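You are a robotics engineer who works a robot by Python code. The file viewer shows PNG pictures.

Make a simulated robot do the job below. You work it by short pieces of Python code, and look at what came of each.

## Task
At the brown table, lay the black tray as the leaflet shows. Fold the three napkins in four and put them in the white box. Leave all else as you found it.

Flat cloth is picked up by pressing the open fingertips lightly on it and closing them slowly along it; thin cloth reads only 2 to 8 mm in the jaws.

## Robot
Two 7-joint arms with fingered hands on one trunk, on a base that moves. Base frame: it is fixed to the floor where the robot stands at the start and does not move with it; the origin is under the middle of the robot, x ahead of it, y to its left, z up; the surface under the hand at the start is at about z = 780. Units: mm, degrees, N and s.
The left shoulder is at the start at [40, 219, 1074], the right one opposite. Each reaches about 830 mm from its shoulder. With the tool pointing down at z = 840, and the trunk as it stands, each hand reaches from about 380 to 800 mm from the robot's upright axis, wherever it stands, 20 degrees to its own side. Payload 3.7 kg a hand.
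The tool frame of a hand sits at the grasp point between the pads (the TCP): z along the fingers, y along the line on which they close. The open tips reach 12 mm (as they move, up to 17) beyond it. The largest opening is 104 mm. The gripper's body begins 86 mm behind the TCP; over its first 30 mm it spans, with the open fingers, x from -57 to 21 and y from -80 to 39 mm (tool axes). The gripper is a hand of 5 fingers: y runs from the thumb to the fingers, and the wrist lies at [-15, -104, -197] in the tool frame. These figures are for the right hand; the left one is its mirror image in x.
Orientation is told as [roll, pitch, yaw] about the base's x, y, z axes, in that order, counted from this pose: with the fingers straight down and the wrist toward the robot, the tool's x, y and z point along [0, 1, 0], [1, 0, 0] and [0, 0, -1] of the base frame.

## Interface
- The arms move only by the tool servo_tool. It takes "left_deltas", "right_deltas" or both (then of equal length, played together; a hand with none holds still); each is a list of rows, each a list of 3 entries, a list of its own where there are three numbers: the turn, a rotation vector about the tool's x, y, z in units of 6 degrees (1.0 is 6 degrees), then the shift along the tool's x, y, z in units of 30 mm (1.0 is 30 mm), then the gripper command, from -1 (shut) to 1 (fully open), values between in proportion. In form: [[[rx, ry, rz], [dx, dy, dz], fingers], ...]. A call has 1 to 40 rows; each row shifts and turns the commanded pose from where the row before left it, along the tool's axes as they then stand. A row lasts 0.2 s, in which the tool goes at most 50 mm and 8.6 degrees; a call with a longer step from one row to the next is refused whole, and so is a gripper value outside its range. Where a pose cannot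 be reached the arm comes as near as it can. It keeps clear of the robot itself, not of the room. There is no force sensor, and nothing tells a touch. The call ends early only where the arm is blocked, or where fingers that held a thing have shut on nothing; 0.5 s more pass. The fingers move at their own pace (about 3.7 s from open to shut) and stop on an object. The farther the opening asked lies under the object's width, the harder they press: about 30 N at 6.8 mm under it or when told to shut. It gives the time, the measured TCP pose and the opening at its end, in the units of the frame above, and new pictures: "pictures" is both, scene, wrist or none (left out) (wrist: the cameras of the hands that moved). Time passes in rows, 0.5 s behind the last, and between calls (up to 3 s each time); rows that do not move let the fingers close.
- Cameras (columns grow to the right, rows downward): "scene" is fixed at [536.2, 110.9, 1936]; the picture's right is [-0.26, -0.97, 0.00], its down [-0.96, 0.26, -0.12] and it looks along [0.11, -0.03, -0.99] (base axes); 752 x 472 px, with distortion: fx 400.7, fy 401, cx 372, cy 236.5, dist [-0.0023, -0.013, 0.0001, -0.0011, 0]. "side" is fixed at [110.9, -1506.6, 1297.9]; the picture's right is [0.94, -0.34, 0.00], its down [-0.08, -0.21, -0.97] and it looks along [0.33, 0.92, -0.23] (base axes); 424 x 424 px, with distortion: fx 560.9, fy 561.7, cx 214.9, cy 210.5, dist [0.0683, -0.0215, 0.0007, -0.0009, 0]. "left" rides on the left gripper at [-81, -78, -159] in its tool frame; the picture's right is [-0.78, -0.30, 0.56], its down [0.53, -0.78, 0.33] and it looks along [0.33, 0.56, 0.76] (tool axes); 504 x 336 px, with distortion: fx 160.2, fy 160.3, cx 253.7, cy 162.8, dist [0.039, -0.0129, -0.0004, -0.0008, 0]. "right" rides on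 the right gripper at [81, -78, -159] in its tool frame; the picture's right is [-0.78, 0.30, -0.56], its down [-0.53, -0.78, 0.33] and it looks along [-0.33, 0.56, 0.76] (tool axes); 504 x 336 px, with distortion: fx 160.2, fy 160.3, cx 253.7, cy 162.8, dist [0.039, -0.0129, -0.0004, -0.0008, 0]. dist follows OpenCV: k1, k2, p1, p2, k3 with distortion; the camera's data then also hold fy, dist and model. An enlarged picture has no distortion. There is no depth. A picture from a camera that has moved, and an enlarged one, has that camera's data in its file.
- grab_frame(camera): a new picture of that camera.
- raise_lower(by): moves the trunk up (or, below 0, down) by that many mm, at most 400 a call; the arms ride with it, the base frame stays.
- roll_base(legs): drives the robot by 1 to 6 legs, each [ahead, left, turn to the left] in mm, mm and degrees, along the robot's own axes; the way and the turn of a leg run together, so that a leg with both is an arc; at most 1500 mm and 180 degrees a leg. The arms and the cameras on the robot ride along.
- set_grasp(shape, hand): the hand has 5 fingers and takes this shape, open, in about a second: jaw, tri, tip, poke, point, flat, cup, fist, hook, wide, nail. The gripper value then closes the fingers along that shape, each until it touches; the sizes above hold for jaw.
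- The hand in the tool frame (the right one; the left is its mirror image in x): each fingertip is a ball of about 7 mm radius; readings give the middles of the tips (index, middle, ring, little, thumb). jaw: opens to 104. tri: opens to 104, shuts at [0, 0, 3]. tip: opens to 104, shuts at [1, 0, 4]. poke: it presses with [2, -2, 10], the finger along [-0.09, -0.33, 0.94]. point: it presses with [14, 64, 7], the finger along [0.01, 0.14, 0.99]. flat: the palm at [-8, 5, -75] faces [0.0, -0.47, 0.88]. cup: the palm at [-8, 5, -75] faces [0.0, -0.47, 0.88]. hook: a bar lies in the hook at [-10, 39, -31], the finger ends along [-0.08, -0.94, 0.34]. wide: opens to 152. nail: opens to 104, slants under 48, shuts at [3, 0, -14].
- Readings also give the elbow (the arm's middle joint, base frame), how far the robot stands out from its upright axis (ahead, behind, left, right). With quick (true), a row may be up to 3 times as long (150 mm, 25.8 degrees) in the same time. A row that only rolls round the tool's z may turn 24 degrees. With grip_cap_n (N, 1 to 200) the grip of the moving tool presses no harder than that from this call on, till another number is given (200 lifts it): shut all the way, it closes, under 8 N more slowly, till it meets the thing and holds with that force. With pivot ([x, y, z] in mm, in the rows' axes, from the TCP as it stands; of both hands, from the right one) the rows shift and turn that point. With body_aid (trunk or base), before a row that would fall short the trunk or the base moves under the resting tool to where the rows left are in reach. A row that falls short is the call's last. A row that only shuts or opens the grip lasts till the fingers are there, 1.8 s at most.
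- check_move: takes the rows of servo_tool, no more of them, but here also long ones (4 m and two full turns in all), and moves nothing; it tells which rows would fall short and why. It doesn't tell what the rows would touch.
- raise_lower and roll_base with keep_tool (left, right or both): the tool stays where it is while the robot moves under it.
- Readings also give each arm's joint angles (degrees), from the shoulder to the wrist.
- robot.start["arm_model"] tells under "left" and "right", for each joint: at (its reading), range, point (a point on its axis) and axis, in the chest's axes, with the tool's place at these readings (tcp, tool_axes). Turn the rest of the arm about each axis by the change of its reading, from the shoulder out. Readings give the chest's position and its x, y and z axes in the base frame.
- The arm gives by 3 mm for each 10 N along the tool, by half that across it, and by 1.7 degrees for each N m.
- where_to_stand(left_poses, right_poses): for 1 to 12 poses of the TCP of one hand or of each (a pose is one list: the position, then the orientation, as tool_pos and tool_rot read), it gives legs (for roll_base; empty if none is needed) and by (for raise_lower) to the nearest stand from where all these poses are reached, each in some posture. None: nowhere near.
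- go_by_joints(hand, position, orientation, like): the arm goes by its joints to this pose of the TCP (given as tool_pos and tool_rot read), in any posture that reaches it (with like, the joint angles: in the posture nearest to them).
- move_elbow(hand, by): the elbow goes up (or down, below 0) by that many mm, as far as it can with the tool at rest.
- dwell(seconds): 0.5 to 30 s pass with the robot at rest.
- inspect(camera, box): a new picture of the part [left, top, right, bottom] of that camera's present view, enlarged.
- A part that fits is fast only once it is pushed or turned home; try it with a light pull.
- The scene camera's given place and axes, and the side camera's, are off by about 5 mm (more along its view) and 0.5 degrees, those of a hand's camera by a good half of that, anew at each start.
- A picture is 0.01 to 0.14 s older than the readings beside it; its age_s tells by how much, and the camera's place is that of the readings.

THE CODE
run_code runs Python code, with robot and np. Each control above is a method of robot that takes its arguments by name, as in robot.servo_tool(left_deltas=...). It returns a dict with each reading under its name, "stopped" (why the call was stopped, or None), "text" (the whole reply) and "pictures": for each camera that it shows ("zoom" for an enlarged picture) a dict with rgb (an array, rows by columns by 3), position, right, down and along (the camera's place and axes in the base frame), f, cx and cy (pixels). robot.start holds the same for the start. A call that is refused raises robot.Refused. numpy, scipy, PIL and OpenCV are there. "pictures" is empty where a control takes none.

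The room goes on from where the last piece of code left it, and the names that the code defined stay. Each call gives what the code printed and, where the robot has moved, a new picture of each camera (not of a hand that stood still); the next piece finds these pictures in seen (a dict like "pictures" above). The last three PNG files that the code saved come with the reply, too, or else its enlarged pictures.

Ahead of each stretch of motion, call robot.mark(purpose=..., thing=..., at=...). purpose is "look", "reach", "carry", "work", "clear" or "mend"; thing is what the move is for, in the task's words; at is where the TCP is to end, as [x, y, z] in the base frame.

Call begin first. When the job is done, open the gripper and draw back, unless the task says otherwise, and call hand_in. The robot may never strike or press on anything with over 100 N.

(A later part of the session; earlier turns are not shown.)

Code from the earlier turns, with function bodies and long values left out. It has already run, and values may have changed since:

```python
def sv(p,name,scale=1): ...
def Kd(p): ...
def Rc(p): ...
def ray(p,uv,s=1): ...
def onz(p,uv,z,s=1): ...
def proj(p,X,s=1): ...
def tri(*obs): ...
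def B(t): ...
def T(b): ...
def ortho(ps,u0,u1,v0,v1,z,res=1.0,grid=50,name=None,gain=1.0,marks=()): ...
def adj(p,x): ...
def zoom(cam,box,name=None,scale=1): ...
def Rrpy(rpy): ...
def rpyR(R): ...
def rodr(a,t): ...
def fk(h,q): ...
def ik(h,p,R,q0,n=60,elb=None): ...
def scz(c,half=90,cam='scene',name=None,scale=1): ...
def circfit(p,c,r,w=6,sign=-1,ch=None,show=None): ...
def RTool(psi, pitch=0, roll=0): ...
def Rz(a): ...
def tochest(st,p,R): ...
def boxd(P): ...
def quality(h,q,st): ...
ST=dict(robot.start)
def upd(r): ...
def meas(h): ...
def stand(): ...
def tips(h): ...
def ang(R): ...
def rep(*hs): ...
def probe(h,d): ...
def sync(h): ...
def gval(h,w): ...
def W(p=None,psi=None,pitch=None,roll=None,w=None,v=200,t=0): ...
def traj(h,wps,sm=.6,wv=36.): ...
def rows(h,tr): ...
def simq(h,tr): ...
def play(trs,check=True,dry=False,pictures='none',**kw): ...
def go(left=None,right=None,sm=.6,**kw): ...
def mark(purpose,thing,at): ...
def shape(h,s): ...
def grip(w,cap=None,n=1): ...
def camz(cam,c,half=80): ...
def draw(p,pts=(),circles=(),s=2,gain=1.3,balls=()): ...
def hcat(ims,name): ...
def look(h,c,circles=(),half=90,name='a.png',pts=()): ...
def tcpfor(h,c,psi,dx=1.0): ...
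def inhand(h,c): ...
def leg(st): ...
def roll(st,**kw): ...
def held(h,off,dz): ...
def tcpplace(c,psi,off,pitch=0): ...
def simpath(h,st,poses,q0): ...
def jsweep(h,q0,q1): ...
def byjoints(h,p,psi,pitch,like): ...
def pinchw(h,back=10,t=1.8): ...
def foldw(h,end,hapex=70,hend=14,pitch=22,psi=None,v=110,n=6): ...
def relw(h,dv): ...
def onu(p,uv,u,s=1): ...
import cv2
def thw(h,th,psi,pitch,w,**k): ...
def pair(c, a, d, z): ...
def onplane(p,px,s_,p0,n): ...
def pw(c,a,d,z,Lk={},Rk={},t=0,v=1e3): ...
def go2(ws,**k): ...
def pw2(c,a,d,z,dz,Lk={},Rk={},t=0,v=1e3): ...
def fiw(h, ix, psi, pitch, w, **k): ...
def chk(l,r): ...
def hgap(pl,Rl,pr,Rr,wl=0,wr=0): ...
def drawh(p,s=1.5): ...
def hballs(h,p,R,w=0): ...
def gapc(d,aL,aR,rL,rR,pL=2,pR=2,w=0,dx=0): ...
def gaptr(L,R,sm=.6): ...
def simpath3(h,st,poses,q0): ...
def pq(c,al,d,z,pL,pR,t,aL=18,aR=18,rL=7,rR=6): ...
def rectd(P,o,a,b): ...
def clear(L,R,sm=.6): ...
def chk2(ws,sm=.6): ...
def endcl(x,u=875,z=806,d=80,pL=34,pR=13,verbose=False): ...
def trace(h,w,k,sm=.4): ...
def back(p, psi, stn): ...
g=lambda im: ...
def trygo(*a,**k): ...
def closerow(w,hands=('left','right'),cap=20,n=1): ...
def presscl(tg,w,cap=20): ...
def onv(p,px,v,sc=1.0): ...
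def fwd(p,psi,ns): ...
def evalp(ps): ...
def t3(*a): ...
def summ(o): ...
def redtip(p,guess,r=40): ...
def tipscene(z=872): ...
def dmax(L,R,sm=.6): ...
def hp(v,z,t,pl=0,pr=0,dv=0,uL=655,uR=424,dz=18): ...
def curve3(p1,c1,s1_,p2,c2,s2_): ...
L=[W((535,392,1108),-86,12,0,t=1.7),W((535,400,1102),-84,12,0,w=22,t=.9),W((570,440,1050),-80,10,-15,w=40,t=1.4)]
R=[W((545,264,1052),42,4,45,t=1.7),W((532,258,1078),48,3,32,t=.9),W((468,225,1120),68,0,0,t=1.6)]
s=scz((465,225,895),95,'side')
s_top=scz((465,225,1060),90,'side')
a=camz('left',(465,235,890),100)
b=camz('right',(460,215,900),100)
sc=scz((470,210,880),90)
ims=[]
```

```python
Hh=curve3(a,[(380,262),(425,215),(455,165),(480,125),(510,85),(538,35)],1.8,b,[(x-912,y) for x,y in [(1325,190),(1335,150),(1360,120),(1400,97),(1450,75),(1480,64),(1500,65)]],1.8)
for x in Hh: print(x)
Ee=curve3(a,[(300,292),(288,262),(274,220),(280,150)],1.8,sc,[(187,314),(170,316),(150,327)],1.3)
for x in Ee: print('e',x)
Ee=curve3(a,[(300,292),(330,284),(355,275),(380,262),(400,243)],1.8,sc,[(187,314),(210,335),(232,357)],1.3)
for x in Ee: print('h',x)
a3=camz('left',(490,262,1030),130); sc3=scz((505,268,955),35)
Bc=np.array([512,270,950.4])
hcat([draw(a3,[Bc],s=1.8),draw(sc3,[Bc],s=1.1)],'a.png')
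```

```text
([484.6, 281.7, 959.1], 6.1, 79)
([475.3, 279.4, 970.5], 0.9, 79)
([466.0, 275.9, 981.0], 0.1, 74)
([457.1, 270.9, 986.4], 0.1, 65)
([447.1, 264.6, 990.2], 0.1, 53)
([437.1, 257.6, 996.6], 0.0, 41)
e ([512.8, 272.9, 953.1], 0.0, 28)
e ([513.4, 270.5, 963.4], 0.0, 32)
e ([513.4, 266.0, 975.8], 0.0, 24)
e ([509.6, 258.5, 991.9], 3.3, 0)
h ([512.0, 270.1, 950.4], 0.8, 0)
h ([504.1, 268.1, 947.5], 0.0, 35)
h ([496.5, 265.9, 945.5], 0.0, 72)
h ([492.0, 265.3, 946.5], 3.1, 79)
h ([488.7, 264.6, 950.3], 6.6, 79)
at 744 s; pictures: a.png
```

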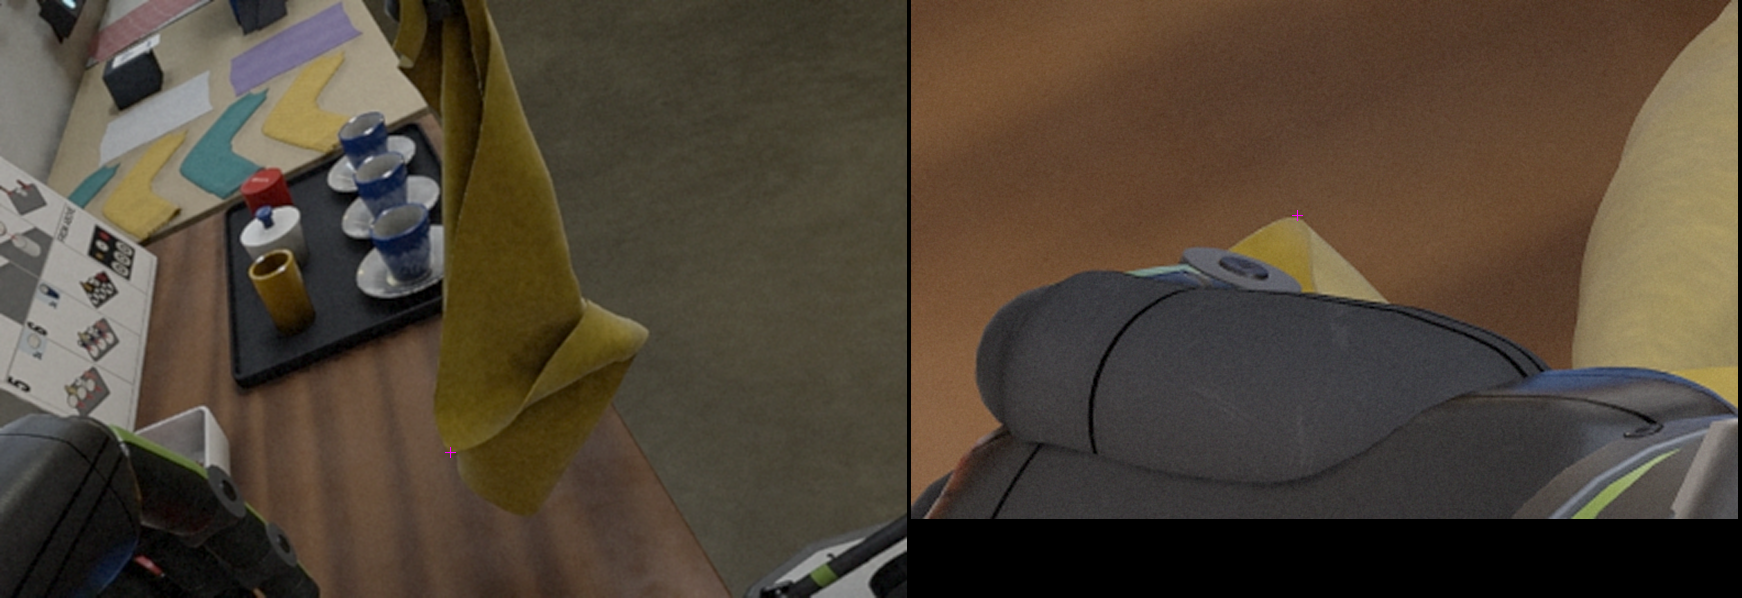

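```python
def lean(psi,dirn,lam):
    ph=np.radians(dirn-psi); return lam*np.cos(ph),lam*np.sin(ph)
def hq(S,th,n,z,t,lam=0,psL=-70,psR=-10,dL=115,dR=-116,dz=0,dn=0):
    d=np.array([np.cos(np.radians(th)),np.sin(np.radians(th))]); nn=np.array([-d[1],d[0]])
    l=np.r_[np.array(S)+dL*d+(n+dn)*nn,z+dz]; r=np.r_[np.array(S)+dR*d+n*nn,z]
    return W(l,psL,*lean(psL,th+90,lam),t=t),W(r,psR,*lean(psR,th+90,lam),t=t)
def P6(w): return tuple(w['p'])+(w['psi'],w['pitch'],w['roll'])
st=stand()
for th,S,psL,psR in ((0,(544,328),-85,-22),(15,(545,332),-78,-14),(25,(548,335),-72,-6)):
    seq=[(-136,1038,0),(-121,1017,0),(7,980,0),(97,890,0),(27,864,10),(-28,808,22),(-66,852,22)]
    ws=[hq(S,th,n,z,1,lam,psL,psR) for n,z,lam in seq]
    print('theta',th)
    for h,i,p0 in (('left',0,[(570,440,1050,-80,10,-15),(510,260,945,-70,0,-50)]),('right',1,[(468,225,1120,68,0,0)])):
        o=simpath3(h,st,p0+[P6(w[i]) for w in ws],ST[h+'_joint angles'])
        for x,w in zip(o[len(p0):],ws): print(' ',h,np.round(w[i]['p']),x)
```

```text
theta 0
  left [ 659.  192. 1038.] ([94, 1, -69, 27, 104, -83, -58], [24, 104], [398, 404, 1176], 0.1)
  left [ 659.  207. 1017.] ([91, 4, -69, 32, 103, -82, -57], [27, 110], [399, 424, 1160], 0.1)
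  left [659. 335. 980.] ([85, 21, -67, 42, 105, -85, -65], [30, 135], [384, 515, 1132], 0.0)
  left [659. 425. 890.] ([78, 25, -67, 33, 106, -84, -82], [31, 141], [371, 538, 1094], 0.0)
  left [659. 355. 864.] ([78, 19, -73, 39, 98, -77, -69], [37, 130], [382, 504, 1089], 0.3)
  left [659. 300. 808.] ([77, 3, -81, 26, 90, -73, -66], [24, 105], [391, 417, 1078], 0.1)
  left [659. 262. 852.] ([81, 0, -81, 25, 90, -77, -62], [23, 101], [395, 396, 1101], 0.1)
  right [ 428.  192. 1038.] ([167, -16, -139, 117, 126, -38, 107], [3, 0], [162, 82, 1438], 33.4)
  right [ 428.  207. 1017.] ([165, -20, -139, 116, 125, -37, 112], [3, 1], [171, 102, 1428], 0.1)
  right [428. 335. 980.] ([128, -20, -115, 92, 97, -76, 127], [3, 50], [313, 106, 1324], 0.1)
  right [428. 425. 890.] ([74, -20, -88, 78, 43, -110, 118], [3, 74], [369, 107, 1122], 52.1)
  right [428. 355. 864.] ([68, -10, -88, 93, 35, -107, 119], [8, 80], [364, 57, 1032], 41.8)
  right [428. 300. 808.] ([60, 7, -91, 107, 26, -94, 126], [21, 100], [352, -40, 989], 0.0)
  right [428. 262. 852.] ([63, 14, -87, 117, 31, -99, 125], [16, 115], [358, -75, 1009], 0.1)
theta 15
  left [ 691.  230. 1038.] ([97, -4, -69, 8, 104, -83, -65], [6, 97], [393, 377, 1194], 2.4)
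  left [ 687.  245. 1017.] ([93, 3, -70, 21, 104, -81, -60], [19, 108], [398, 418, 1171], 1.4)
  left [654. 369. 980.] ([84, 29, -69, 50, 105, -81, -58], [34, 147], [369, 554, 1128], 0.1)
  left [631. 455. 890.] ([74, 39, -68, 53, 107, -77, -69], [38, 160], [333, 603, 1084], 0.0)
  left [649. 388. 864.] ([77, 26, -75, 47, 99, -75, -61], [40, 141], [369, 540, 1088], 0.3)
  left [663. 335. 808.] ([77, 2, -81, 15, 93, -75, -67], [13, 103], [392, 409, 1084], 0.2)
  left [673. 298. 852.] ([82, -3, -83, 11, 95, -77, -65], [9, 98], [391, 359, 1112], 14.4)
  right [ 468.  171. 1038.] ([159, -8, -143, 116, 112, -36, 104], [4, 34], [204, 36, 1435], 113.3)
  right [ 464.  185. 1017.] ([158, -12, -143, 116, 111, -34, 109], [4, 21], [209, 61, 1427], 0.0)
  right [431. 309. 980.] ([141, -20, -124, 101, 103, -57, 122], [3, 29], [271, 105, 1370], 0.1)
  right [408. 396. 890.] ([69, -20, -86, 86, 34, -112, 107], [3, 70], [352, 108, 1048], 7.8)
  right [426. 328. 864.] ([65, -3, -85, 101, 33, -106, 110], [9, 88], [365, 18, 1017], 0.1)
  right [440. 275. 808.] ([57, 14, -84, 109, 28, -88, 111], [27, 111], [340, -77, 979], 0.0)
  right [450. 238. 852.] ([61, 20, -80, 116, 35, -91, 109], [24, 126], [345, -111, 1003], 0.1)
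theta 25
  left [ 710.  260. 1038.] ([96, 0, -70, 11, 104, -80, -61], [9, 103], [392, 375, 1199], 25.8)
  left [ 703.  274. 1017.] ([94, 4, -72, 17, 106, -80, -60], [15, 109], [398, 423, 1175], 9.9)
  left [649. 390. 980.] ([84, 34, -71, 57, 106, -77, -51], [38, 155], [355, 581, 1129], 0.1)
  left [611. 472. 890.] ([73, 47, -70, 64, 108, -71, -61], [44, 172], [306, 637, 1087], 0.0)
  left [641. 408. 864.] ([77, 31, -77, 53, 100, -72, -54], [43, 149], [358, 566, 1090], 0.0)
  left [664. 358. 808.] ([78, 3, -82, 13, 96, -75, -64], [11, 106], [393, 417, 1085], 0.2)
  left [680. 324. 852.] ([83, 1, -89, 13, 102, -76, -60], [11, 103], [391, 362, 1111], 46.5)
  right [ 500.  163. 1038.] ([152, 0, -143, 113, 103, -37, 97], [4, 57], [240, -8, 1421], 129.7)
  right [ 494.  176. 1017.] ([151, -4, -143, 113, 100, -35, 104], [4, 47], [245, 15, 1417], 0.1)
  right [440. 292. 980.] ([147, -20, -130, 106, 103, -44, 116], [3, 18], [248, 103, 1388], 0.0)
  right [402. 374. 890.] ([101, -20, -109, 93, 67, -86, 123], [3, 77], [367, 106, 1197], 0.2)
  right [431. 310. 864.] ([98, -2, -113, 105, 58, -74, 126], [21, 101], [393, 12, 1184], 0.0)
  right [455. 261. 808.] ([90, 13, -118, 108, 46, -59, 128], [29, 125], [391, -72, 1139], 0.0)
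  right [471. 226. 852.] ([97, 20, -117, 112, 53, -57, 122], [30, 136], [381, -110, 1175], 0.2)
at 744 s; pictures: none, as the robot has not moved
```

```python
def rel(S,th,d_,n_,z):
    d=np.array([np.cos(np.radians(th)),np.sin(np.radians(th))]); nn=np.array([-d[1],d[0]]); return np.r_[np.array(S)+d_*d+n_*nn,z]
def ev(th,S,psL,psR,st,full=True):
    seq=[(-136,1038,0),(-121,1017,0),(7,980,0),(97,890,0),(27,864,10),(-28,808,22),(-66,852,22)]
    ws=[hq(S,th,n,z,1,lam,psL,psR) for n,z,lam in seq]
    sec={'left':[(*rel(S,th,-2,38,850),th-7,1,0),(*rel(S,th,-2,38,790),th-7,1,0),(*rel(S,th,-2,39,803),th-15,-23,-12),(*rel(S,th,-7,38,918),th-14,-17,-7)],
         'right':[(*rel(S,th,-9,-148,850),th+14,0,0),(*rel(S,th,-16,-33,786),th+7,0,0),(*rel(S,th,-10,-32,911),th+13,8,8)]}
    print('theta',th,S,psL,psR)
    for h,i,p0 in (('left',0,[(570,440,1050,-80,10,-15),(510,260,945,-70,0,-50)]),('right',1,[(468,225,1120,68,0,0)])):
        ps=[P6(w[i]) for w in ws]+sec[h]
        o=simpath3(h,st,p0+ps,ST[h+'_joint angles'])
        for x,p in zip(o[len(p0):],ps): print(' ',h,np.round(p).astype(int).tolist(),x)
ev(30,(535,350),-65,35,st)
ev(45,(535,350),-60,35,st)
```

```text
theta 30 (535, 350) -65 35
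  left [703, 290, 1038, -65, 0, 0] ([93, 12, -69, 32, 100, -77, -46], [30, 121], [395, 465, 1173], 0.1)
  left [695, 303, 1017, -65, 0, 0] ([90, 17, -70, 40, 99, -75, -44], [38, 129], [391, 492, 1155], 0.1)
  left [631, 414, 980, -65, 0, 0] ([81, 41, -68, 68, 102, -74, -41], [41, 166], [331, 615, 1118], 0.0)
  left [586, 492, 890, -65, 0, 0] ([68, 54, -67, 75, 105, -67, -52], [48, 183], [272, 667, 1083], 0.0)
  left [621, 431, 864, -65, -10, -1] ([74, 39, -74, 64, 95, -70, -44], [45, 160], [333, 603, 1082], 0.0)
  left [649, 383, 808, -65, -22, -2] ([75, 18, -80, 39, 89, -73, -46], [37, 127], [380, 497, 1074], 0.1)
  left [668, 350, 852, -65, -22, -2] ([80, 10, -80, 28, 90, -77, -48], [26, 116], [394, 452, 1100], 0.3)
  left [514, 382, 850, 23, 1, 0] ([69, 45, -86, 118, 34, -92, 97], [23, 168], [308, 628, 1067], 0.1)
  left [514, 382, 790, 23, 1, 0] ([64, 43, -90, 113, 27, -86, 100], [29, 164], [303, 621, 1041], 0.2)
  left [514, 383, 803, 15, -23, -12] ([66, 50, -83, 101, 63, -68, 76], [43, 175], [286, 648, 1063], 0.0)
  left [510, 379, 918, 16, -17, -7] ([79, 50, -79, 111, 66, -85, 80], [30, 177], [298, 650, 1111], 0.0)
  right [503, 174, 1038, 35, 0, 0] ([141, 17, -144, 102, -24, 23, 169], [3, 108], [281, -101, 1378], 48.0)
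  right [495, 187, 1017, 35, 0, 0] ([139, 15, -144, 104, -23, 19, 169], [3, 105], [291, -91, 1372], 51.8)
  right [431, 298, 980, 35, 0, 0] ([148, -13, -138, 113, 77, -14, 102], [9, 27], [251, 67, 1401], 53.7)
  right [386, 376, 890, 35, 0, 0] ([124, -20, -126, 106, 62, -40, 112], [3, 58], [329, 104, 1302], 0.1)
  right [421, 315, 864, 35, 1, 10] ([113, -2, -132, 111, 39, -33, 118], [15, 94], [374, 8, 1263], 0.0)
  right [449, 268, 808, 35, 2, 22] ([97, 15, -132, 106, 20, -22, 118], [15, 130], [387, -89, 1173], 0.0)
  right [468, 235, 852, 35, 2, 22] ([107, 19, -136, 109, 24, -15, 117], [11, 134], [373, -110, 1224], 0.2)
  right [601, 217, 850, 44, 0, 0] ([107, 7, -139, 80, 98, -15, 31], [8, 114], [385, -43, 1226], 0.3)
  right [538, 313, 786, 37, 0, 0] ([97, -6, -134, 81, 55, -28, 83], [13, 98], [392, 27, 1174], 0.2)
  right [542, 317, 911, 43, 8, 8] ([112, 3, -131, 91, 62, -16, 78], [16, 104], [378, -23, 1254], 0.1)
theta 45 (535, 350) -60 35
  left [712, 335, 1038, -60, 0, 0] ([93, 16, -69, 31, 99, -77, -45], [29, 127], [391, 486, 1173], 0.1)
  left [702, 346, 1017, -60, 0, 0] ([90, 21, -69, 41, 99, -75, -42], [39, 136], [385, 516, 1154], 0.1)
  left [611, 436, 980, -60, 0, 0] ([80, 48, -68, 76, 101, -72, -35], [43, 175], [306, 643, 1117], 0.0)
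  left [548, 500, 890, -60, 0, 0] ([66, 63, -68, 88, 104, -61, -43], [54, 195], [231, 695, 1091], 0.0)
  left [597, 450, 864, -60, -10, -3] ([72, 45, -73, 72, 95, -69, -37], [46, 170], [310, 631, 1082], 0.0)
  left [636, 412, 808, -60, -21, -6] ([74, 23, -79, 41, 92, -74, -42], [39, 135], [372, 524, 1072], 0.1)
  left [663, 385, 852, -60, -21, -6] ([80, 13, -78, 26, 93, -78, -46], [24, 122], [391, 472, 1099], 0.3)
  left [507, 375, 850, 38, 1, 0] ([70, 39, -87, 115, 37, -103, 111], [12, 159], [328, 601, 1063], 0.0)
  left [507, 375, 790, 38, 1, 0] ([65, 37, -91, 110, 31, -97, 114], [18, 155], [322, 595, 1037], 0.1)
  left [506, 376, 803, 30, -23, -12] ([64, 49, -81, 106, 57, -74, 96], [38, 174], [285, 646, 1056], 0.0)
  left [503, 372, 918, 31, -17, -7] ([78, 47, -78, 114, 63, -92, 98], [23, 174], [307, 640, 1104], 0.0)
  right [549, 172, 1038, 35, 0, 0] ([137, 15, -144, 94, -25, 25, 169], [3, 107], [300, -91, 1364], 37.1)
  right [539, 182, 1017, 35, 0, 0] ([135, 14, -144, 96, -25, 22, 169], [3, 106], [307, -86, 1358], 42.0)
  right [448, 273, 980, 35, 0, 0] ([146, -9, -140, 114, 75, -14, 98], [7, 41], [265, 41, 1399], 52.4)
  right [384, 337, 890, 35, 0, 0] ([128, -17, -130, 114, 54, -37, 121], [6, 55], [321, 90, 1323], 0.0)
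  right [434, 287, 864, 35, -2, 10] ([118, -2, -138, 111, 40, -25, 120], [9, 91], [365, 4, 1285], 0.0)
  right [473, 248, 808, 35, -4, 22] ([104, 10, -141, 100, 31, -10, 117], [6, 121], [387, -63, 1210], 0.0)
  right [500, 221, 852, 35, -4, 22] ([112, 12, -144, 99, 84, -3, 66], [3, 121], [373, -76, 1251], 0.3)
  right [633, 239, 850, 59, 0, 0] ([90, 10, -112, 60, 112, -35, -17], [33, 120], [394, -54, 1139], 0.0)
  right [547, 315, 786, 52, 0, 0] ([98, -7, -138, 75, 77, -14, 51], [9, 97], [391, 30, 1177], 0.3)
  right [551, 320, 911, 58, 8, 8] ([101, 9, -118, 82, 107, -21, 9], [29, 118], [390, -53, 1199], 0.2)
at 744 s; pictures: none, as the robot has not moved
```

```python
ev(45,(555,270),-52,60,st)
ev(55,(555,285),-55,60,st)
print(T(onz(sc,(187,314),1118,1.3)), t3((sc,(187,314),1.3),(a3,(402,68),1.8)))
```

```text
theta 45 (555, 270) -52 60
  left [732, 255, 1038, -52, 0, 0] ([96, 1, -72, 18, 97, -71, -38], [16, 105], [397, 407, 1186], 0.2)
  left [722, 266, 1017, -52, 0, 0] ([92, 10, -74, 34, 95, -68, -30], [32, 118], [397, 454, 1164], 0.2)
  left [631, 356, 980, -52, 0, 0] ([84, 40, -75, 78, 93, -64, -16], [51, 163], [338, 607, 1128], 0.1)
  left [568, 420, 890, -52, 0, 0] ([72, 56, -76, 93, 91, -54, -19], [51, 185], [269, 671, 1094], 0.0)
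  left [617, 370, 864, -52, -10, -1] ([76, 37, -80, 73, 88, -62, -18], [53, 157], [342, 593, 1090], 0.0)
  left [656, 332, 808, -52, -22, -3] ([76, 12, -84, 35, 89, -69, -29], [33, 118], [388, 464, 1078], 0.1)
  left [683, 305, 852, -52, -22, -3] ([82, -3, -82, 10, 93, -73, -40], [8, 99], [393, 372, 1111], 3.4)
  left [527, 295, 850, 38, 1, 0] ([79, 23, -97, 104, 45, -102, 120], [13, 137], [376, 525, 1091], 0.1)
  left [527, 295, 790, 38, 1, 0] ([74, 22, -101, 99, 39, -96, 122], [19, 132], [371, 518, 1061], 0.1)
  left [526, 296, 803, 30, -23, -12] ([72, 36, -90, 99, 58, -74, 104], [41, 154], [339, 587, 1066], 0.0)
  left [523, 292, 918, 31, -17, -7] ([85, 33, -87, 105, 65, -91, 106], [24, 153], [358, 576, 1127], 0.0)
  right [569, 92, 1038, 60, 0, 0] ([134, 27, -144, 90, -21, 35, 137], [3, 134], [296, -151, 1338], 0.0)
  right [559, 102, 1017, 60, 0, 0] ([133, 26, -144, 94, -23, 31, 140], [3, 134], [300, -149, 1335], 0.1)
  right [468, 193, 980, 60, 0, 0] ([138, 14, -144, 113, -39, 10, 169], [3, 104], [298, -87, 1367], 1.1)
  right [404, 257, 890, 60, 0, 0] ([129, -2, -144, 113, -31, -2, 169], [3, 80], [334, 1, 1336], 29.1)
  right [454, 207, 864, 60, 3, 10] ([116, 16, -144, 109, -47, 0, 169], [3, 125], [362, -96, 1268], 26.8)
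  right [493, 168, 808, 60, 6, 21] ([85, 34, -115, 89, -46, 26, 145], [27, 159], [347, -183, 1115], 0.0)
  right [520, 141, 852, 60, 6, 21] ([88, 37, -112, 86, -43, 35, 143], [29, 163], [340, -197, 1134], 0.1)
  right [653, 159, 850, 59, 0, 0] ([92, 17, -118, 60, -52, 35, 145], [27, 132], [387, -94, 1152], 0.0)
  right [567, 235, 786, 52, 0, 0] ([100, 3, -144, 77, -46, 7, 169], [3, 111], [393, -23, 1189], 11.2)
  right [571, 240, 911, 58, 8, 8] ([106, 17, -126, 84, -44, 18, 160], [12, 131], [377, -99, 1220], 5.5)
theta 55 (555, 285) -55 60
  left [732, 301, 1038, -55, 0, 0] ([96, 5, -71, 16, 98, -74, -46], [14, 111], [397, 429, 1187], 0.3)
  left [720, 310, 1017, -55, 0, 0] ([91, 14, -72, 34, 97, -71, -38], [32, 125], [394, 479, 1162], 0.2)
  left [615, 383, 980, -55, 0, 0] ([82, 44, -72, 81, 95, -66, -21], [49, 170], [321, 627, 1123], 0.1)
  left [542, 435, 890, -55, 0, 0] ([69, 61, -74, 98, 94, -55, -23], [46, 191], [246, 687, 1094], 0.0)
  left [599, 395, 864, -55, -9, -3] ([74, 41, -78, 76, 92, -64, -23], [51, 164], [325, 614, 1085], 0.0)
  left [644, 363, 808, -55, -21, -8] ([75, 17, -81, 36, 93, -72, -35], [34, 125], [382, 491, 1074], 0.1)
  left [675, 341, 852, -55, -21, -8] ([82, 2, -80, 10, 96, -76, -46], [8, 105], [396, 399, 1109], 3.3)
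  left [523, 305, 850, 48, 1, 0] ([77, 22, -93, 102, 46, -108, 126], [7, 134], [375, 519, 1080], 0.2)
  left [523, 305, 790, 48, 1, 0] ([71, 21, -98, 97, 41, -102, 127], [13, 130], [369, 513, 1051], 0.1)
  left [522, 306, 803, 40, -23, -12] ([69, 36, -87, 101, 55, -79, 114], [36, 155], [332, 591, 1055], 0.0)
  left [520, 301, 918, 41, -17, -7] ([82, 33, -83, 106, 64, -97, 115], [18, 153], [357, 575, 1114], 0.0)
  right [600, 112, 1038, 60, 0, 0] ([130, 21, -143, 81, -17, 38, 135], [4, 124], [318, -122, 1329], 0.0)
  right [588, 121, 1017, 60, 0, 0] ([130, 21, -144, 85, -17, 33, 136], [3, 124], [319, -121, 1328], 0.0)
  right [483, 194, 980, 60, 0, 0] ([136, 14, -144, 110, -34, 12, 164], [3, 104], [304, -84, 1362], 0.1)
  right [409, 246, 890, 60, 0, 0] ([127, 2, -144, 113, -35, 0, 169], [3, 89], [340, -19, 1329], 30.6)
  right [466, 205, 864, 60, 1, 10] ([115, 16, -142, 105, -46, 5, 167], [5, 126], [364, -98, 1262], 26.5)
  right [511, 174, 808, 60, 2, 22] ([87, 29, -118, 82, -41, 30, 145], [27, 151], [362, -158, 1124], 0.0)
  right [543, 152, 852, 60, 2, 22] ([90, 30, -115, 77, -39, 39, 143], [29, 153], [360, -164, 1142], 0.2)
  right [671, 193, 850, 69, 0, 0] ([87, 7, -112, 39, -44, 48, 126], [30, 115], [394, -38, 1124], 0.1)
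  right [573, 253, 786, 62, 0, 0] ([95, 4, -135, 72, -54, 14, 163], [9, 113], [395, -30, 1163], 0.0)
  right [575, 258, 911, 68, 8, 8] ([97, 17, -113, 74, -46, 32, 147], [25, 131], [386, -93, 1176], 0.0)
[ 517.7  223.2 1118. ] (array([ 501.3,  227.5, 1108. ]), [16.0, 16.0])
at 744 s; pictures: none, as the robot has not moved
```

```python
ev(35,(550,295),-58,80,st)
x=scz((468,228,1115),45,'side'); y=camz('right',(468,225,1120),45); z_=camz('left',(468,228,1115),60)
hcat([draw(x,s=1.3),draw(y,s=1.3),draw(z_,s=1.1)],'a.png')
```

```text
theta 35 (550, 295) -58 80
  left [722, 250, 1038, -58, 0, 0] ([95, 2, -71, 18, 98, -73, -43], [16, 105], [397, 408, 1185], 0.2)
  left [714, 262, 1017, -58, 0, 0] ([91, 9, -72, 33, 97, -71, -37], [31, 117], [397, 451, 1164], 0.3)
  left [640, 367, 980, -58, 0, 0] ([83, 38, -72, 71, 97, -68, -28], [47, 161], [343, 599, 1124], 0.1)
  left [589, 440, 890, -58, 0, 0] ([71, 53, -72, 83, 98, -59, -35], [56, 181], [280, 661, 1087], 0.0)
  left [629, 383, 864, -58, -10, -1] ([76, 35, -78, 67, 91, -65, -30], [50, 155], [346, 585, 1087], 0.0)
  left [660, 338, 808, -58, -22, -1] ([76, 11, -83, 32, 89, -70, -38], [30, 116], [389, 458, 1078], 0.1)
  left [682, 307, 852, -58, -22, -1] ([82, -4, -81, 8, 92, -74, -48], [6, 97], [394, 377, 1110], 2.4)
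  left [527, 325, 850, 28, 1, 0] ([77, -20, -73, 5, 36, -93, 60], [3, 76], [366, 292, 1089], 157.5)
  left [527, 325, 790, 28, 1, 0] ([70, -20, -87, 5, 45, -85, 66], [3, 71], [355, 292, 1051], 156.1)
  left [526, 326, 803, 20, -23, -12] ([73, -5, -14, 5, 16, -87, 28], [3, 96], [388, 385, 1074], 147.6)
  left [522, 322, 918, 21, -17, -7] ([86, -10, -22, 5, 15, -101, 33], [3, 93], [392, 356, 1145], 145.1)
  right [533, 117, 1038, 80, 0, 0] ([130, 28, -136, 90, -19, 45, 121], [11, 138], [305, -156, 1323], 0.0)
  right [524, 129, 1017, 80, 0, 0] ([129, 27, -137, 93, -20, 41, 122], [10, 137], [310, -151, 1319], 0.0)
  right [451, 234, 980, 80, 0, 0] ([132, 13, -137, 106, -18, 20, 134], [10, 105], [321, -76, 1345], 0.0)
  right [399, 308, 890, 80, 0, 0] ([124, -5, -139, 108, -16, 0, 140], [8, 79], [347, 23, 1314], 0.0)
  right [439, 251, 864, 80, 7, 7] ([107, 17, -133, 102, -25, 12, 127], [14, 130], [376, -98, 1225], 0.0)
  right [471, 206, 808, 80, 16, 16] ([83, 29, -116, 85, -24, 32, 108], [31, 151], [360, -159, 1106], 0.0)
  right [493, 174, 852, 80, 16, 16] ([89, 33, -116, 85, -23, 39, 109], [31, 157], [353, -177, 1133], 0.1)
  right [628, 169, 850, 49, 0, 0] ([107, 10, -144, 74, -32, 15, 155], [3, 119], [384, -62, 1224], 0.0)
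  right [556, 259, 786, 42, 0, 0] ([99, 0, -144, 74, -37, 6, 169], [3, 107], [394, -10, 1184], 36.8)
  right [560, 263, 911, 48, 8, 8] ([117, 6, -142, 91, -31, 1, 169], [3, 105], [367, -38, 1279], 31.2)
at 744 s; pictures: a.png
```

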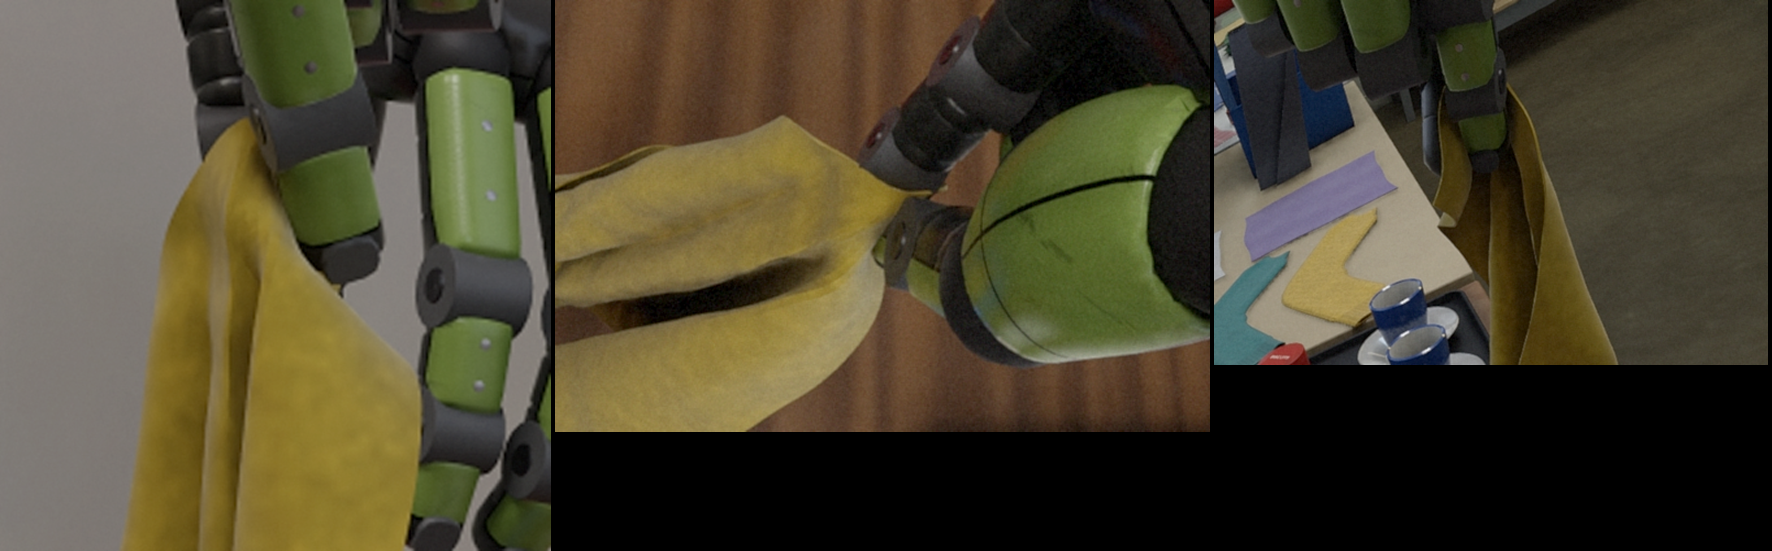

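```python
aA=a; aB=camz('left',(505,255,945),70)
L=[W((566,312,966),-68,0,-45,w=36,t=2.0)]
print(gaptr(L,None),clear(L,None)); go(left=L,dry=True)
mark('reach','yellow napkin corner',(505,255,945))
shape('left','tip')
trygo(left=L)
rep('left')
a=camz('left',(505,255,950),70); sc=scz((510,260,950),75); s=scz((500,255,940),75,'side')
tp=tips('left'); print(tp.round())
hcat([draw(aB,[Bc],s=1.8),draw(a,[Bc],s=1.8,balls=tp[[0,4]])],'a.png')
```

```text
('gap', 145.0, (16, 43), 'row', 6, 'of', 13) {}
left 13 rows; sim (array([ 76.,  21., -63.,  39., 121., -98., -32.]), array([  15.2,  134.3, 1086.6]), np.float64(0.3))
every row is in reach
left 
left at [565.6 310.8 966.2] psi,pitch,roll [-67.9  -0.1 -45.2] cmd-meas [ 0.4  1.2 -0.2] w 34.3 q [76, 21, -62, 38, 120, -98, -32] elbow [ 375.  517. 1087.]
t 748.4 stand [  41.2  203.7   -0.4 1148.4]
[[570. 289. 964.]
 [601. 330. 994.]
 [616. 339. 988.]
 [627. 344. 984.]
 [554. 334. 964.]]
at 748 s; pictures: scene, left, side, a.png
```

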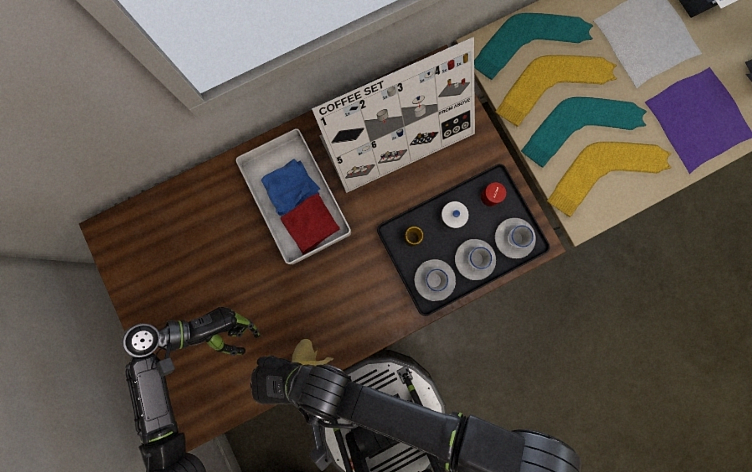

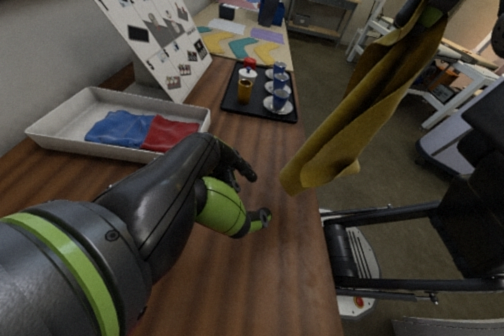

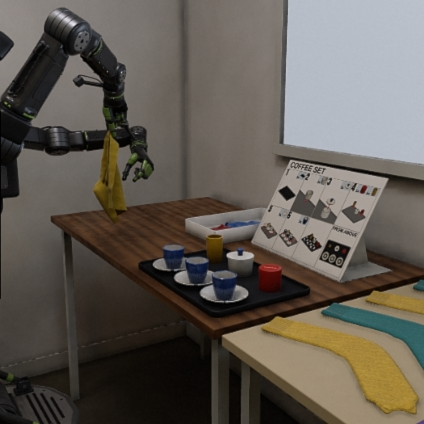

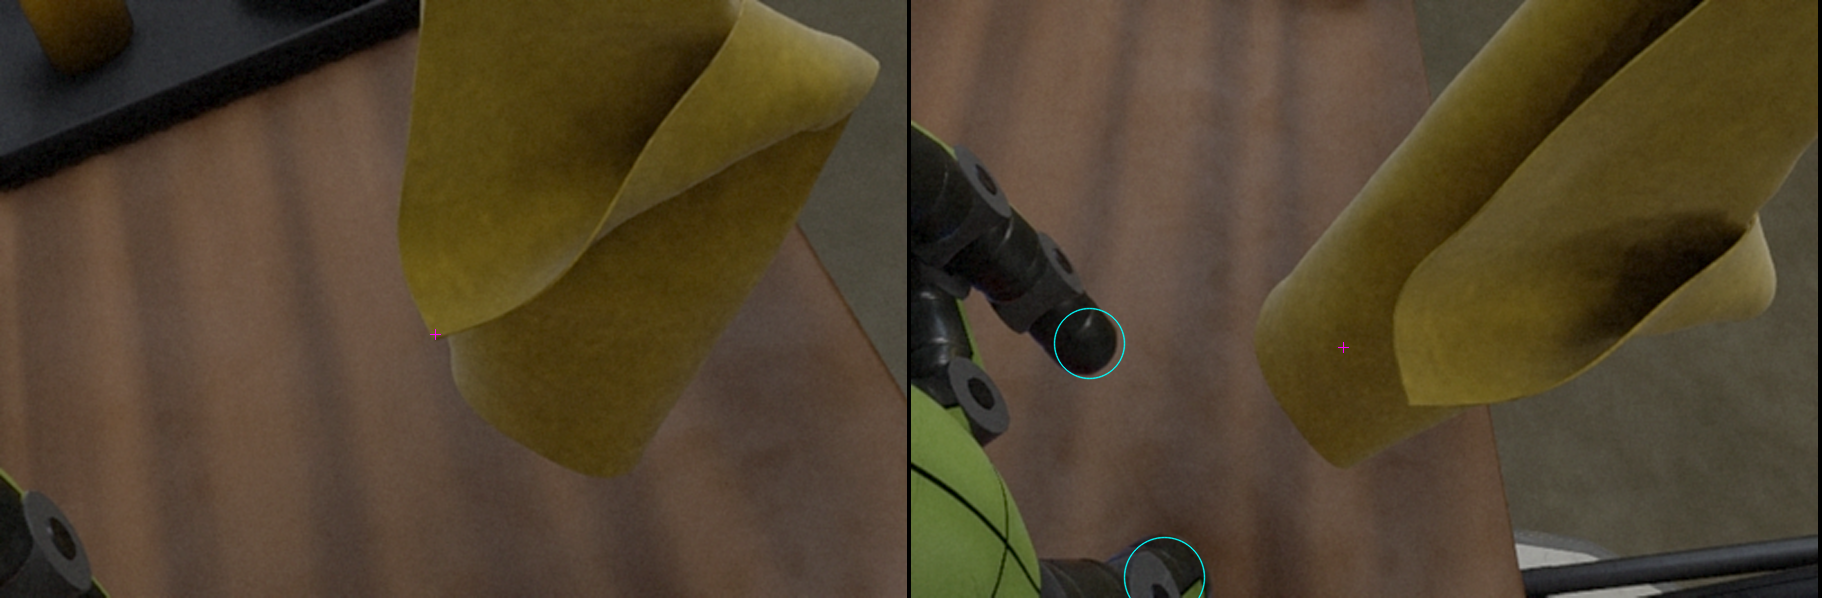

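```python
sh=lambda l:[(x-911,y) for x,y in l]
print('B',t3((aB,(436,335),1.8),(a,(1410-911,405),1.8)))
Ee=curve3(aB,[(420,305),(406,275),(399,235),(402,190),(410,130),(418,50)],1.8,a,sh([(1410,405),(1399,370),(1394,330),(1398,300),(1415,270),(1445,243),(1480,210),(1530,158),(1600,90),(1700,0)]),1.8)
for x in Ee: print('e',x)
Hh=curve3(aB,[(470,328),(510,310),(550,285),(585,250),(620,190),(680,100)],1.8,a,sh([(1410,405),(1460,406),(1510,400),(1560,383),(1610,355),(1650,315),(1700,270),(1750,225)]),1.8)
for x in Hh: print('h',x)
print(T(np.array(aB['position'])),T(np.array(a['position'])))
```

```text
B (array([512.5, 302. , 980.8]), [0.4, 0.4])
e ([513.3, 290.2, 979.4], 0.0, 8)
e ([514.0, 283.2, 982.4], 0.2, 14)
e ([513.0, 278.7, 989.0], 0.1, 20)
e ([509.6, 276.8, 998.7], 0.2, 28)
e ([504.6, 273.1, 1009.1], 0.2, 38)
e ([498.9, 268.6, 1022.3], 0.1, 51)
h ([505.6, 298.7, 976.7], 0.1, 5)
h ([497.0, 296.6, 975.8], 0.0, 13)
h ([488.0, 293.3, 975.4], 0.2, 21)
h ([479.5, 290.0, 978.6], 0.1, 31)
h ([469.8, 283.6, 984.4], 0.2, 44)
h ([452.1, 266.1, 986.3], 0.2, 62)
[ 516.   538.7 1209.9] [ 588.8  404.1 1136.4]
at 748 s; pictures: none, as the robot has not moved
```

```python
P=np.array([502,285,978.5])
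for psi in (-72,-58,-45):
  for pit in (-40,-55):
    for rl in (-55,-72):
        R_=RTool(psi,pit,rl); pre=P-38*R_[:,2]
        o=simpath3('left',st,[(566,312,966,-68,0,-45),(*pre,psi,pit,rl),(*P,psi,pit,rl)],ST['left_joint angles'])
        print(psi,pit,rl,'y',R_[:,1].round(2),'z',R_[:,2].round(2),o[1][1],o[1][3],o[2][0],o[2][1],o[2][3],hgap(P,R_,*meas('right'),34,0))
```

```text
-72 -40 -55 y [ 0.2 -0.7 -0.6] z [-0.9  0.1 -0.4] [3, 104] 5.1 [100, 10, -129, 43, 161, -98, -14] [3, 118] 1.1 (np.float64(57.9), (0, 43))
-72 -40 -72 y [ 0.2 -0.7 -0.6] z [-1.  -0.1 -0.2] [3, 113] 15.1 [91, 13, -118, 36, 161, -105, -3] [3, 123] 10.9 (np.float64(108.1), (0, 43))
-72 -55 -55 y [ 0.2 -0.6 -0.8] z [-0.9  0.2 -0.3] [3, 100] 21.0 [98, 0, -138, 30, 161, -109, -9] [3, 105] 16.9 (np.float64(65.8), (0, 43))
-72 -55 -72 y [ 0.2 -0.6 -0.8] z [-1.  -0.1 -0.2] [3, 111] 24.6 [92, 6, -127, 27, 161, -112, 4] [3, 113] 20.4 (np.float64(107.2), (0, 43))
-58 -40 -55 y [ 0.4 -0.7 -0.6] z [-0.9 -0.1 -0.4] [7, 125] 0.0 [80, 23, -73, 56, 117, -102, 16] [13, 136] 0.3 (np.float64(70.3), (0, 43))
-58 -40 -72 y [ 0.4 -0.7 -0.6] z [-0.9 -0.3 -0.2] [7, 129] 0.0 [73, 26, -68, 54, 124, -100, 23] [15, 140] 0.3 (np.float64(120.0), (0, 43))
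-58 -55 -55 y [ 0.3 -0.5 -0.8] z [-0.9 -0.  -0.3] [3, 106] 5.4 [101, 10, -133, 44, 161, -98, 5] [3, 118] 1.2 (np.float64(77.8), (0, 43))
-58 -55 -72 y [ 0.3 -0.5 -0.8] z [-0.9 -0.3 -0.2] [3, 115] 0.8 [96, 18, -122, 47, 161, -96, 17] [3, 131] 0.3 (np.float64(116.8), (70, 19))
-45 -40 -55 y [ 0.5 -0.5 -0.6] z [-0.8 -0.3 -0.4] [17, 142] 0.0 [77, 31, -72, 67, 118, -93, 29] [22, 149] 0.2 (np.float64(81.2), (0, 43))
-45 -40 -72 y [ 0.5 -0.5 -0.6] z [-0.8 -0.5 -0.2] [22, 149] 0.0 [70, 35, -67, 69, 125, -87, 34] [28, 154] 0.1 (np.float64(122.0), (68, 9))
-45 -55 -55 y [ 0.4 -0.4 -0.8] z [-0.9 -0.2 -0.3] [5, 126] 0.0 [81, 23, -75, 55, 117, -104, 34] [11, 137] 0.3 (np.float64(89.4), (0, 43))
-45 -55 -72 y [ 0.4 -0.4 -0.8] z [-0.8 -0.5 -0.2] [12, 140] 0.0 [75, 30, -71, 62, 124, -96, 44] [19, 147] 0.2 (np.float64(116.6), (69, 19))
at 748 s; pictures: none, as the robot has not moved
```

```python
R_=RTool(-52,-42,-62); print(R_.T.round(2).tolist()); tc=P-3.5*R_[:,2]
L=[W(tc-40*R_[:,2],-52,-42,-62,w=34,t=1.2),W(tc,t=.8)]
print(gaptr(L,None,.5)); go(left=L,sm=.5,dry=True)
mark('reach','yellow napkin corner',tc)
trygo(left=L,sm=.5)
rep('left')
a=camz('left',tc,50); sc=scz(tc,60); s=scz(tc,60,'side')
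tp=tips('left'); print(tp.round())
hcat([draw(a,[P],s=1.8,balls=tp[[0,4]]),draw(s,[P],s=1.4,balls=tp[[0,4]])],'a.png'); hcat([draw(sc,[P],s=1.1,balls=tp[[0,4]])],'b.png')
```

```text
[[0.01, 0.75, -0.66], [0.46, -0.59, -0.67], [-0.89, -0.3, -0.35]]
('gap', 97.8, (0, 43), 'row', 13, 'of', 14)
left 14 rows; sim (array([ 77.,  26., -71.,  58., 120., -99.,  25.]), array([  10.6,  131.5, 1087. ]), np.float64(0.2))
every row is in reach
left 
left at [505.1 285.2 980.1] psi,pitch,roll [-52.1 -42.2 -62.3] cmd-meas [ 0.   0.8 -0.4] w 34.0 q [77, 26, -71, 58, 120, -99, 25] elbow [ 366.  542. 1091.]
t 751.8 stand [  41.2  203.7   -0.4 1149.2]
[[513. 269. 963.]
 [545. 309. 993.]
 [550. 325. 988.]
 [555. 334. 983.]
 [490. 299. 996.]]
at 752 s; pictures: scene, left, side, a.png, b.png
```

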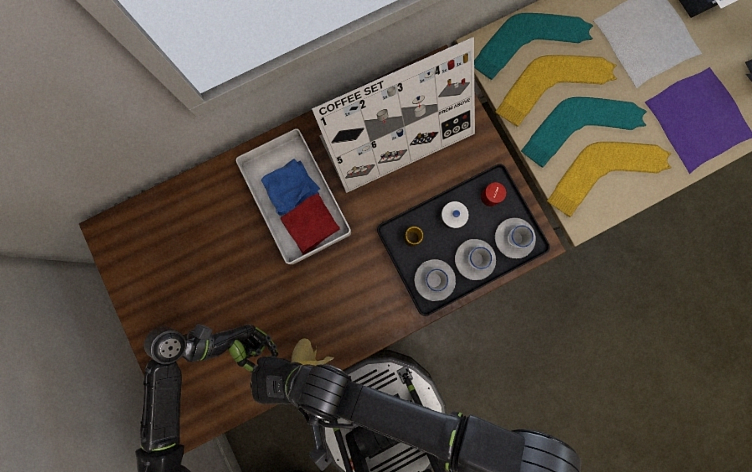

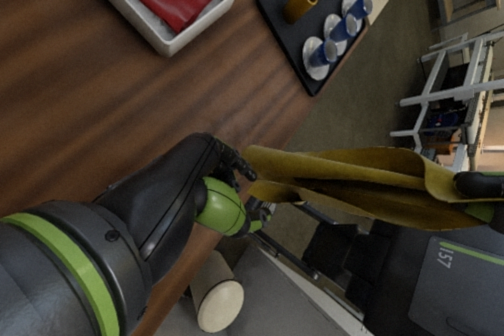

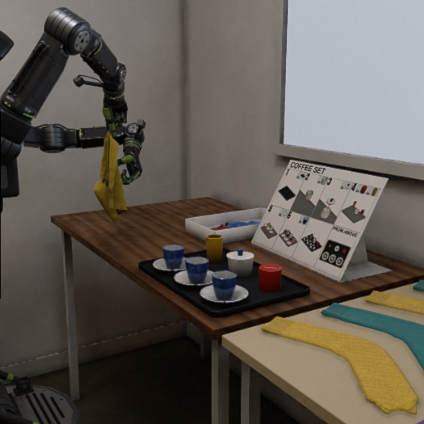

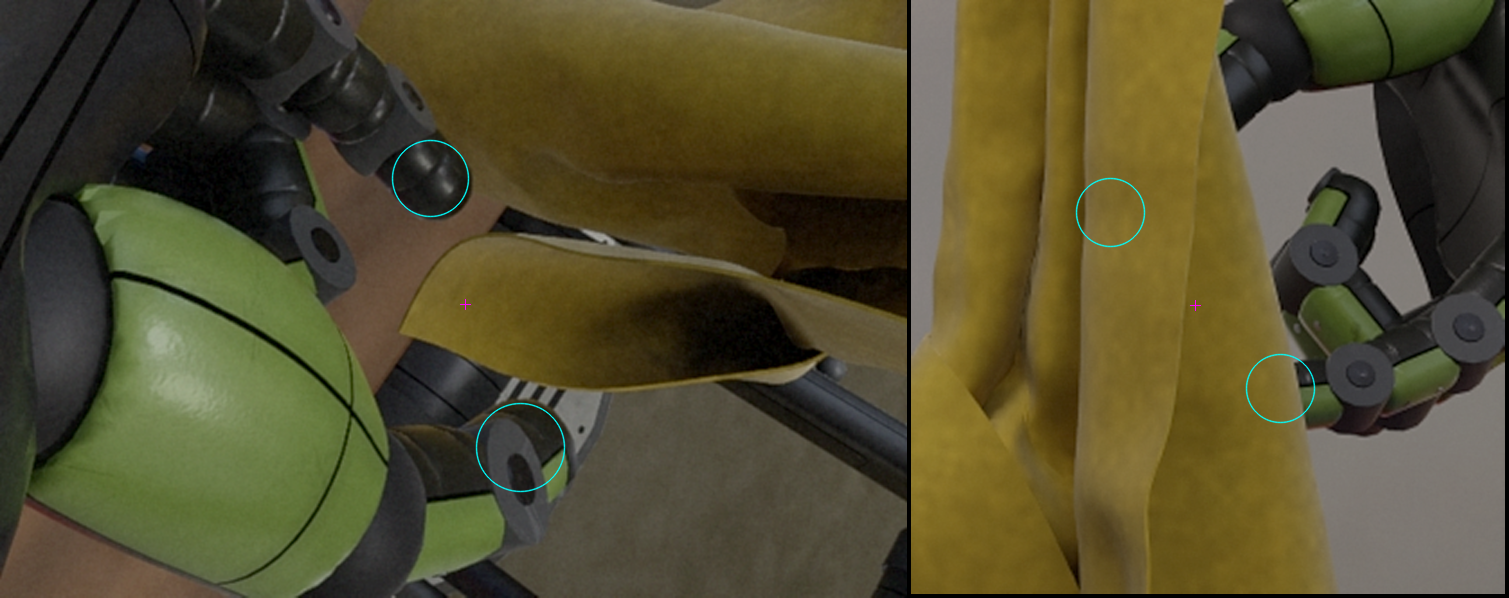

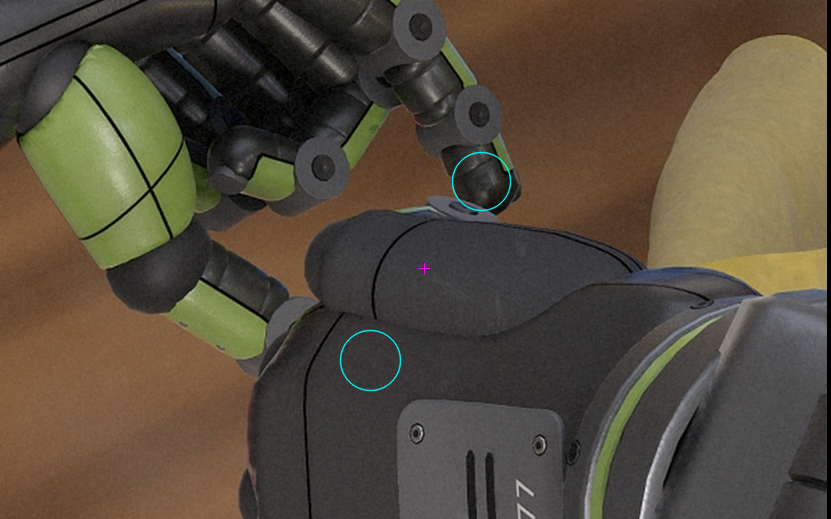

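```python
Bn,res=t3((aB,(436,335),1.8),(a,(400,333),1.8)); print(Bn,res, np.linalg.norm(Bn-P))
print(curve3(aB,[(420,305),(406,275),(399,235)],1.8,a,[(400,333),(415,295),(435,262),(465,240),(500,236),(560,248)],1.8))
print(curve3(aB,[(470,328),(510,310),(550,285)],1.8,a,[(400,333),(440,348),(490,372),(540,386),(600,389),(700,378)],1.8))
if np.linalg.norm(Bn-[512.5,302,980.8])<4.5:
    closerow(0,hands=('left',),cap=12); rep('left')
    a4=camz('left',tc,50); hcat([draw(a4,s=1.8)],'a.png')
```

```text
[510.9 296.7 978. ] [1.9, 1.9] 14.708840878872792
[([513.4, 296.2, 985.0], 0.0, 1), ([514.1, 283.8, 982.6], 0.1, 30), ([513.0, 277.2, 987.7], 0.1, 49)]
[([505.3, 294.9, 973.2], 0.1, 1), ([496.6, 292.4, 971.8], 0.0, 11), ([487.6, 290.4, 973.0], 0.1, 23)]
at 752 s; pictures: none, as the robot has not moved
```

```python
for X in [(512.5,302,980.8),(514,283.2,982.4),(513,278.7,989),(497,296.6,975.8),(479.5,290,978.6)]: print(X,proj(a,B(np.array(X)),1.8).round())
print('mm/px',np.dot(B(P)-a['position'],a['along'])/a['f']/1.8)
```

```text
(512.5, 302, 980.8) [371. 358.]
(514, 283.2, 982.4) [439. 259.]
(513, 278.7, 989) [480. 247.]
(497, 296.6, 975.8) [437. 374.]
(479.5, 290, 978.6) [530. 400.]
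mm/px 0.16870491360317927
at 752 s; pictures: none, as the robot has not moved
```

```python
tc2=tc+[-2,-2.3,0.3]
mark('reach','yellow napkin corner',tc2)
presscl({'left':(tc2,-52,-42,-62)},0,cap=12); rep('left')
a4=camz('left',tc,50); s4=scz(tc,70,'side'); hcat([draw(a4,s=1.8),draw(s4,s=1.4)],'a.png')
```

```text
left at [502.7 283.  981. ] psi,pitch,roll [-52.1 -42.1 -62.3] cmd-meas [ 0.5  0.8 -1. ] w 0.0 q [77, 26, -71, 59, 120, -98, 26] elbow [ 366.  543. 1091.]
t 754.3 stand [  41.2  203.7   -0.4 1149.2]
at 755 s; pictures: scene, left, side, a.png
```

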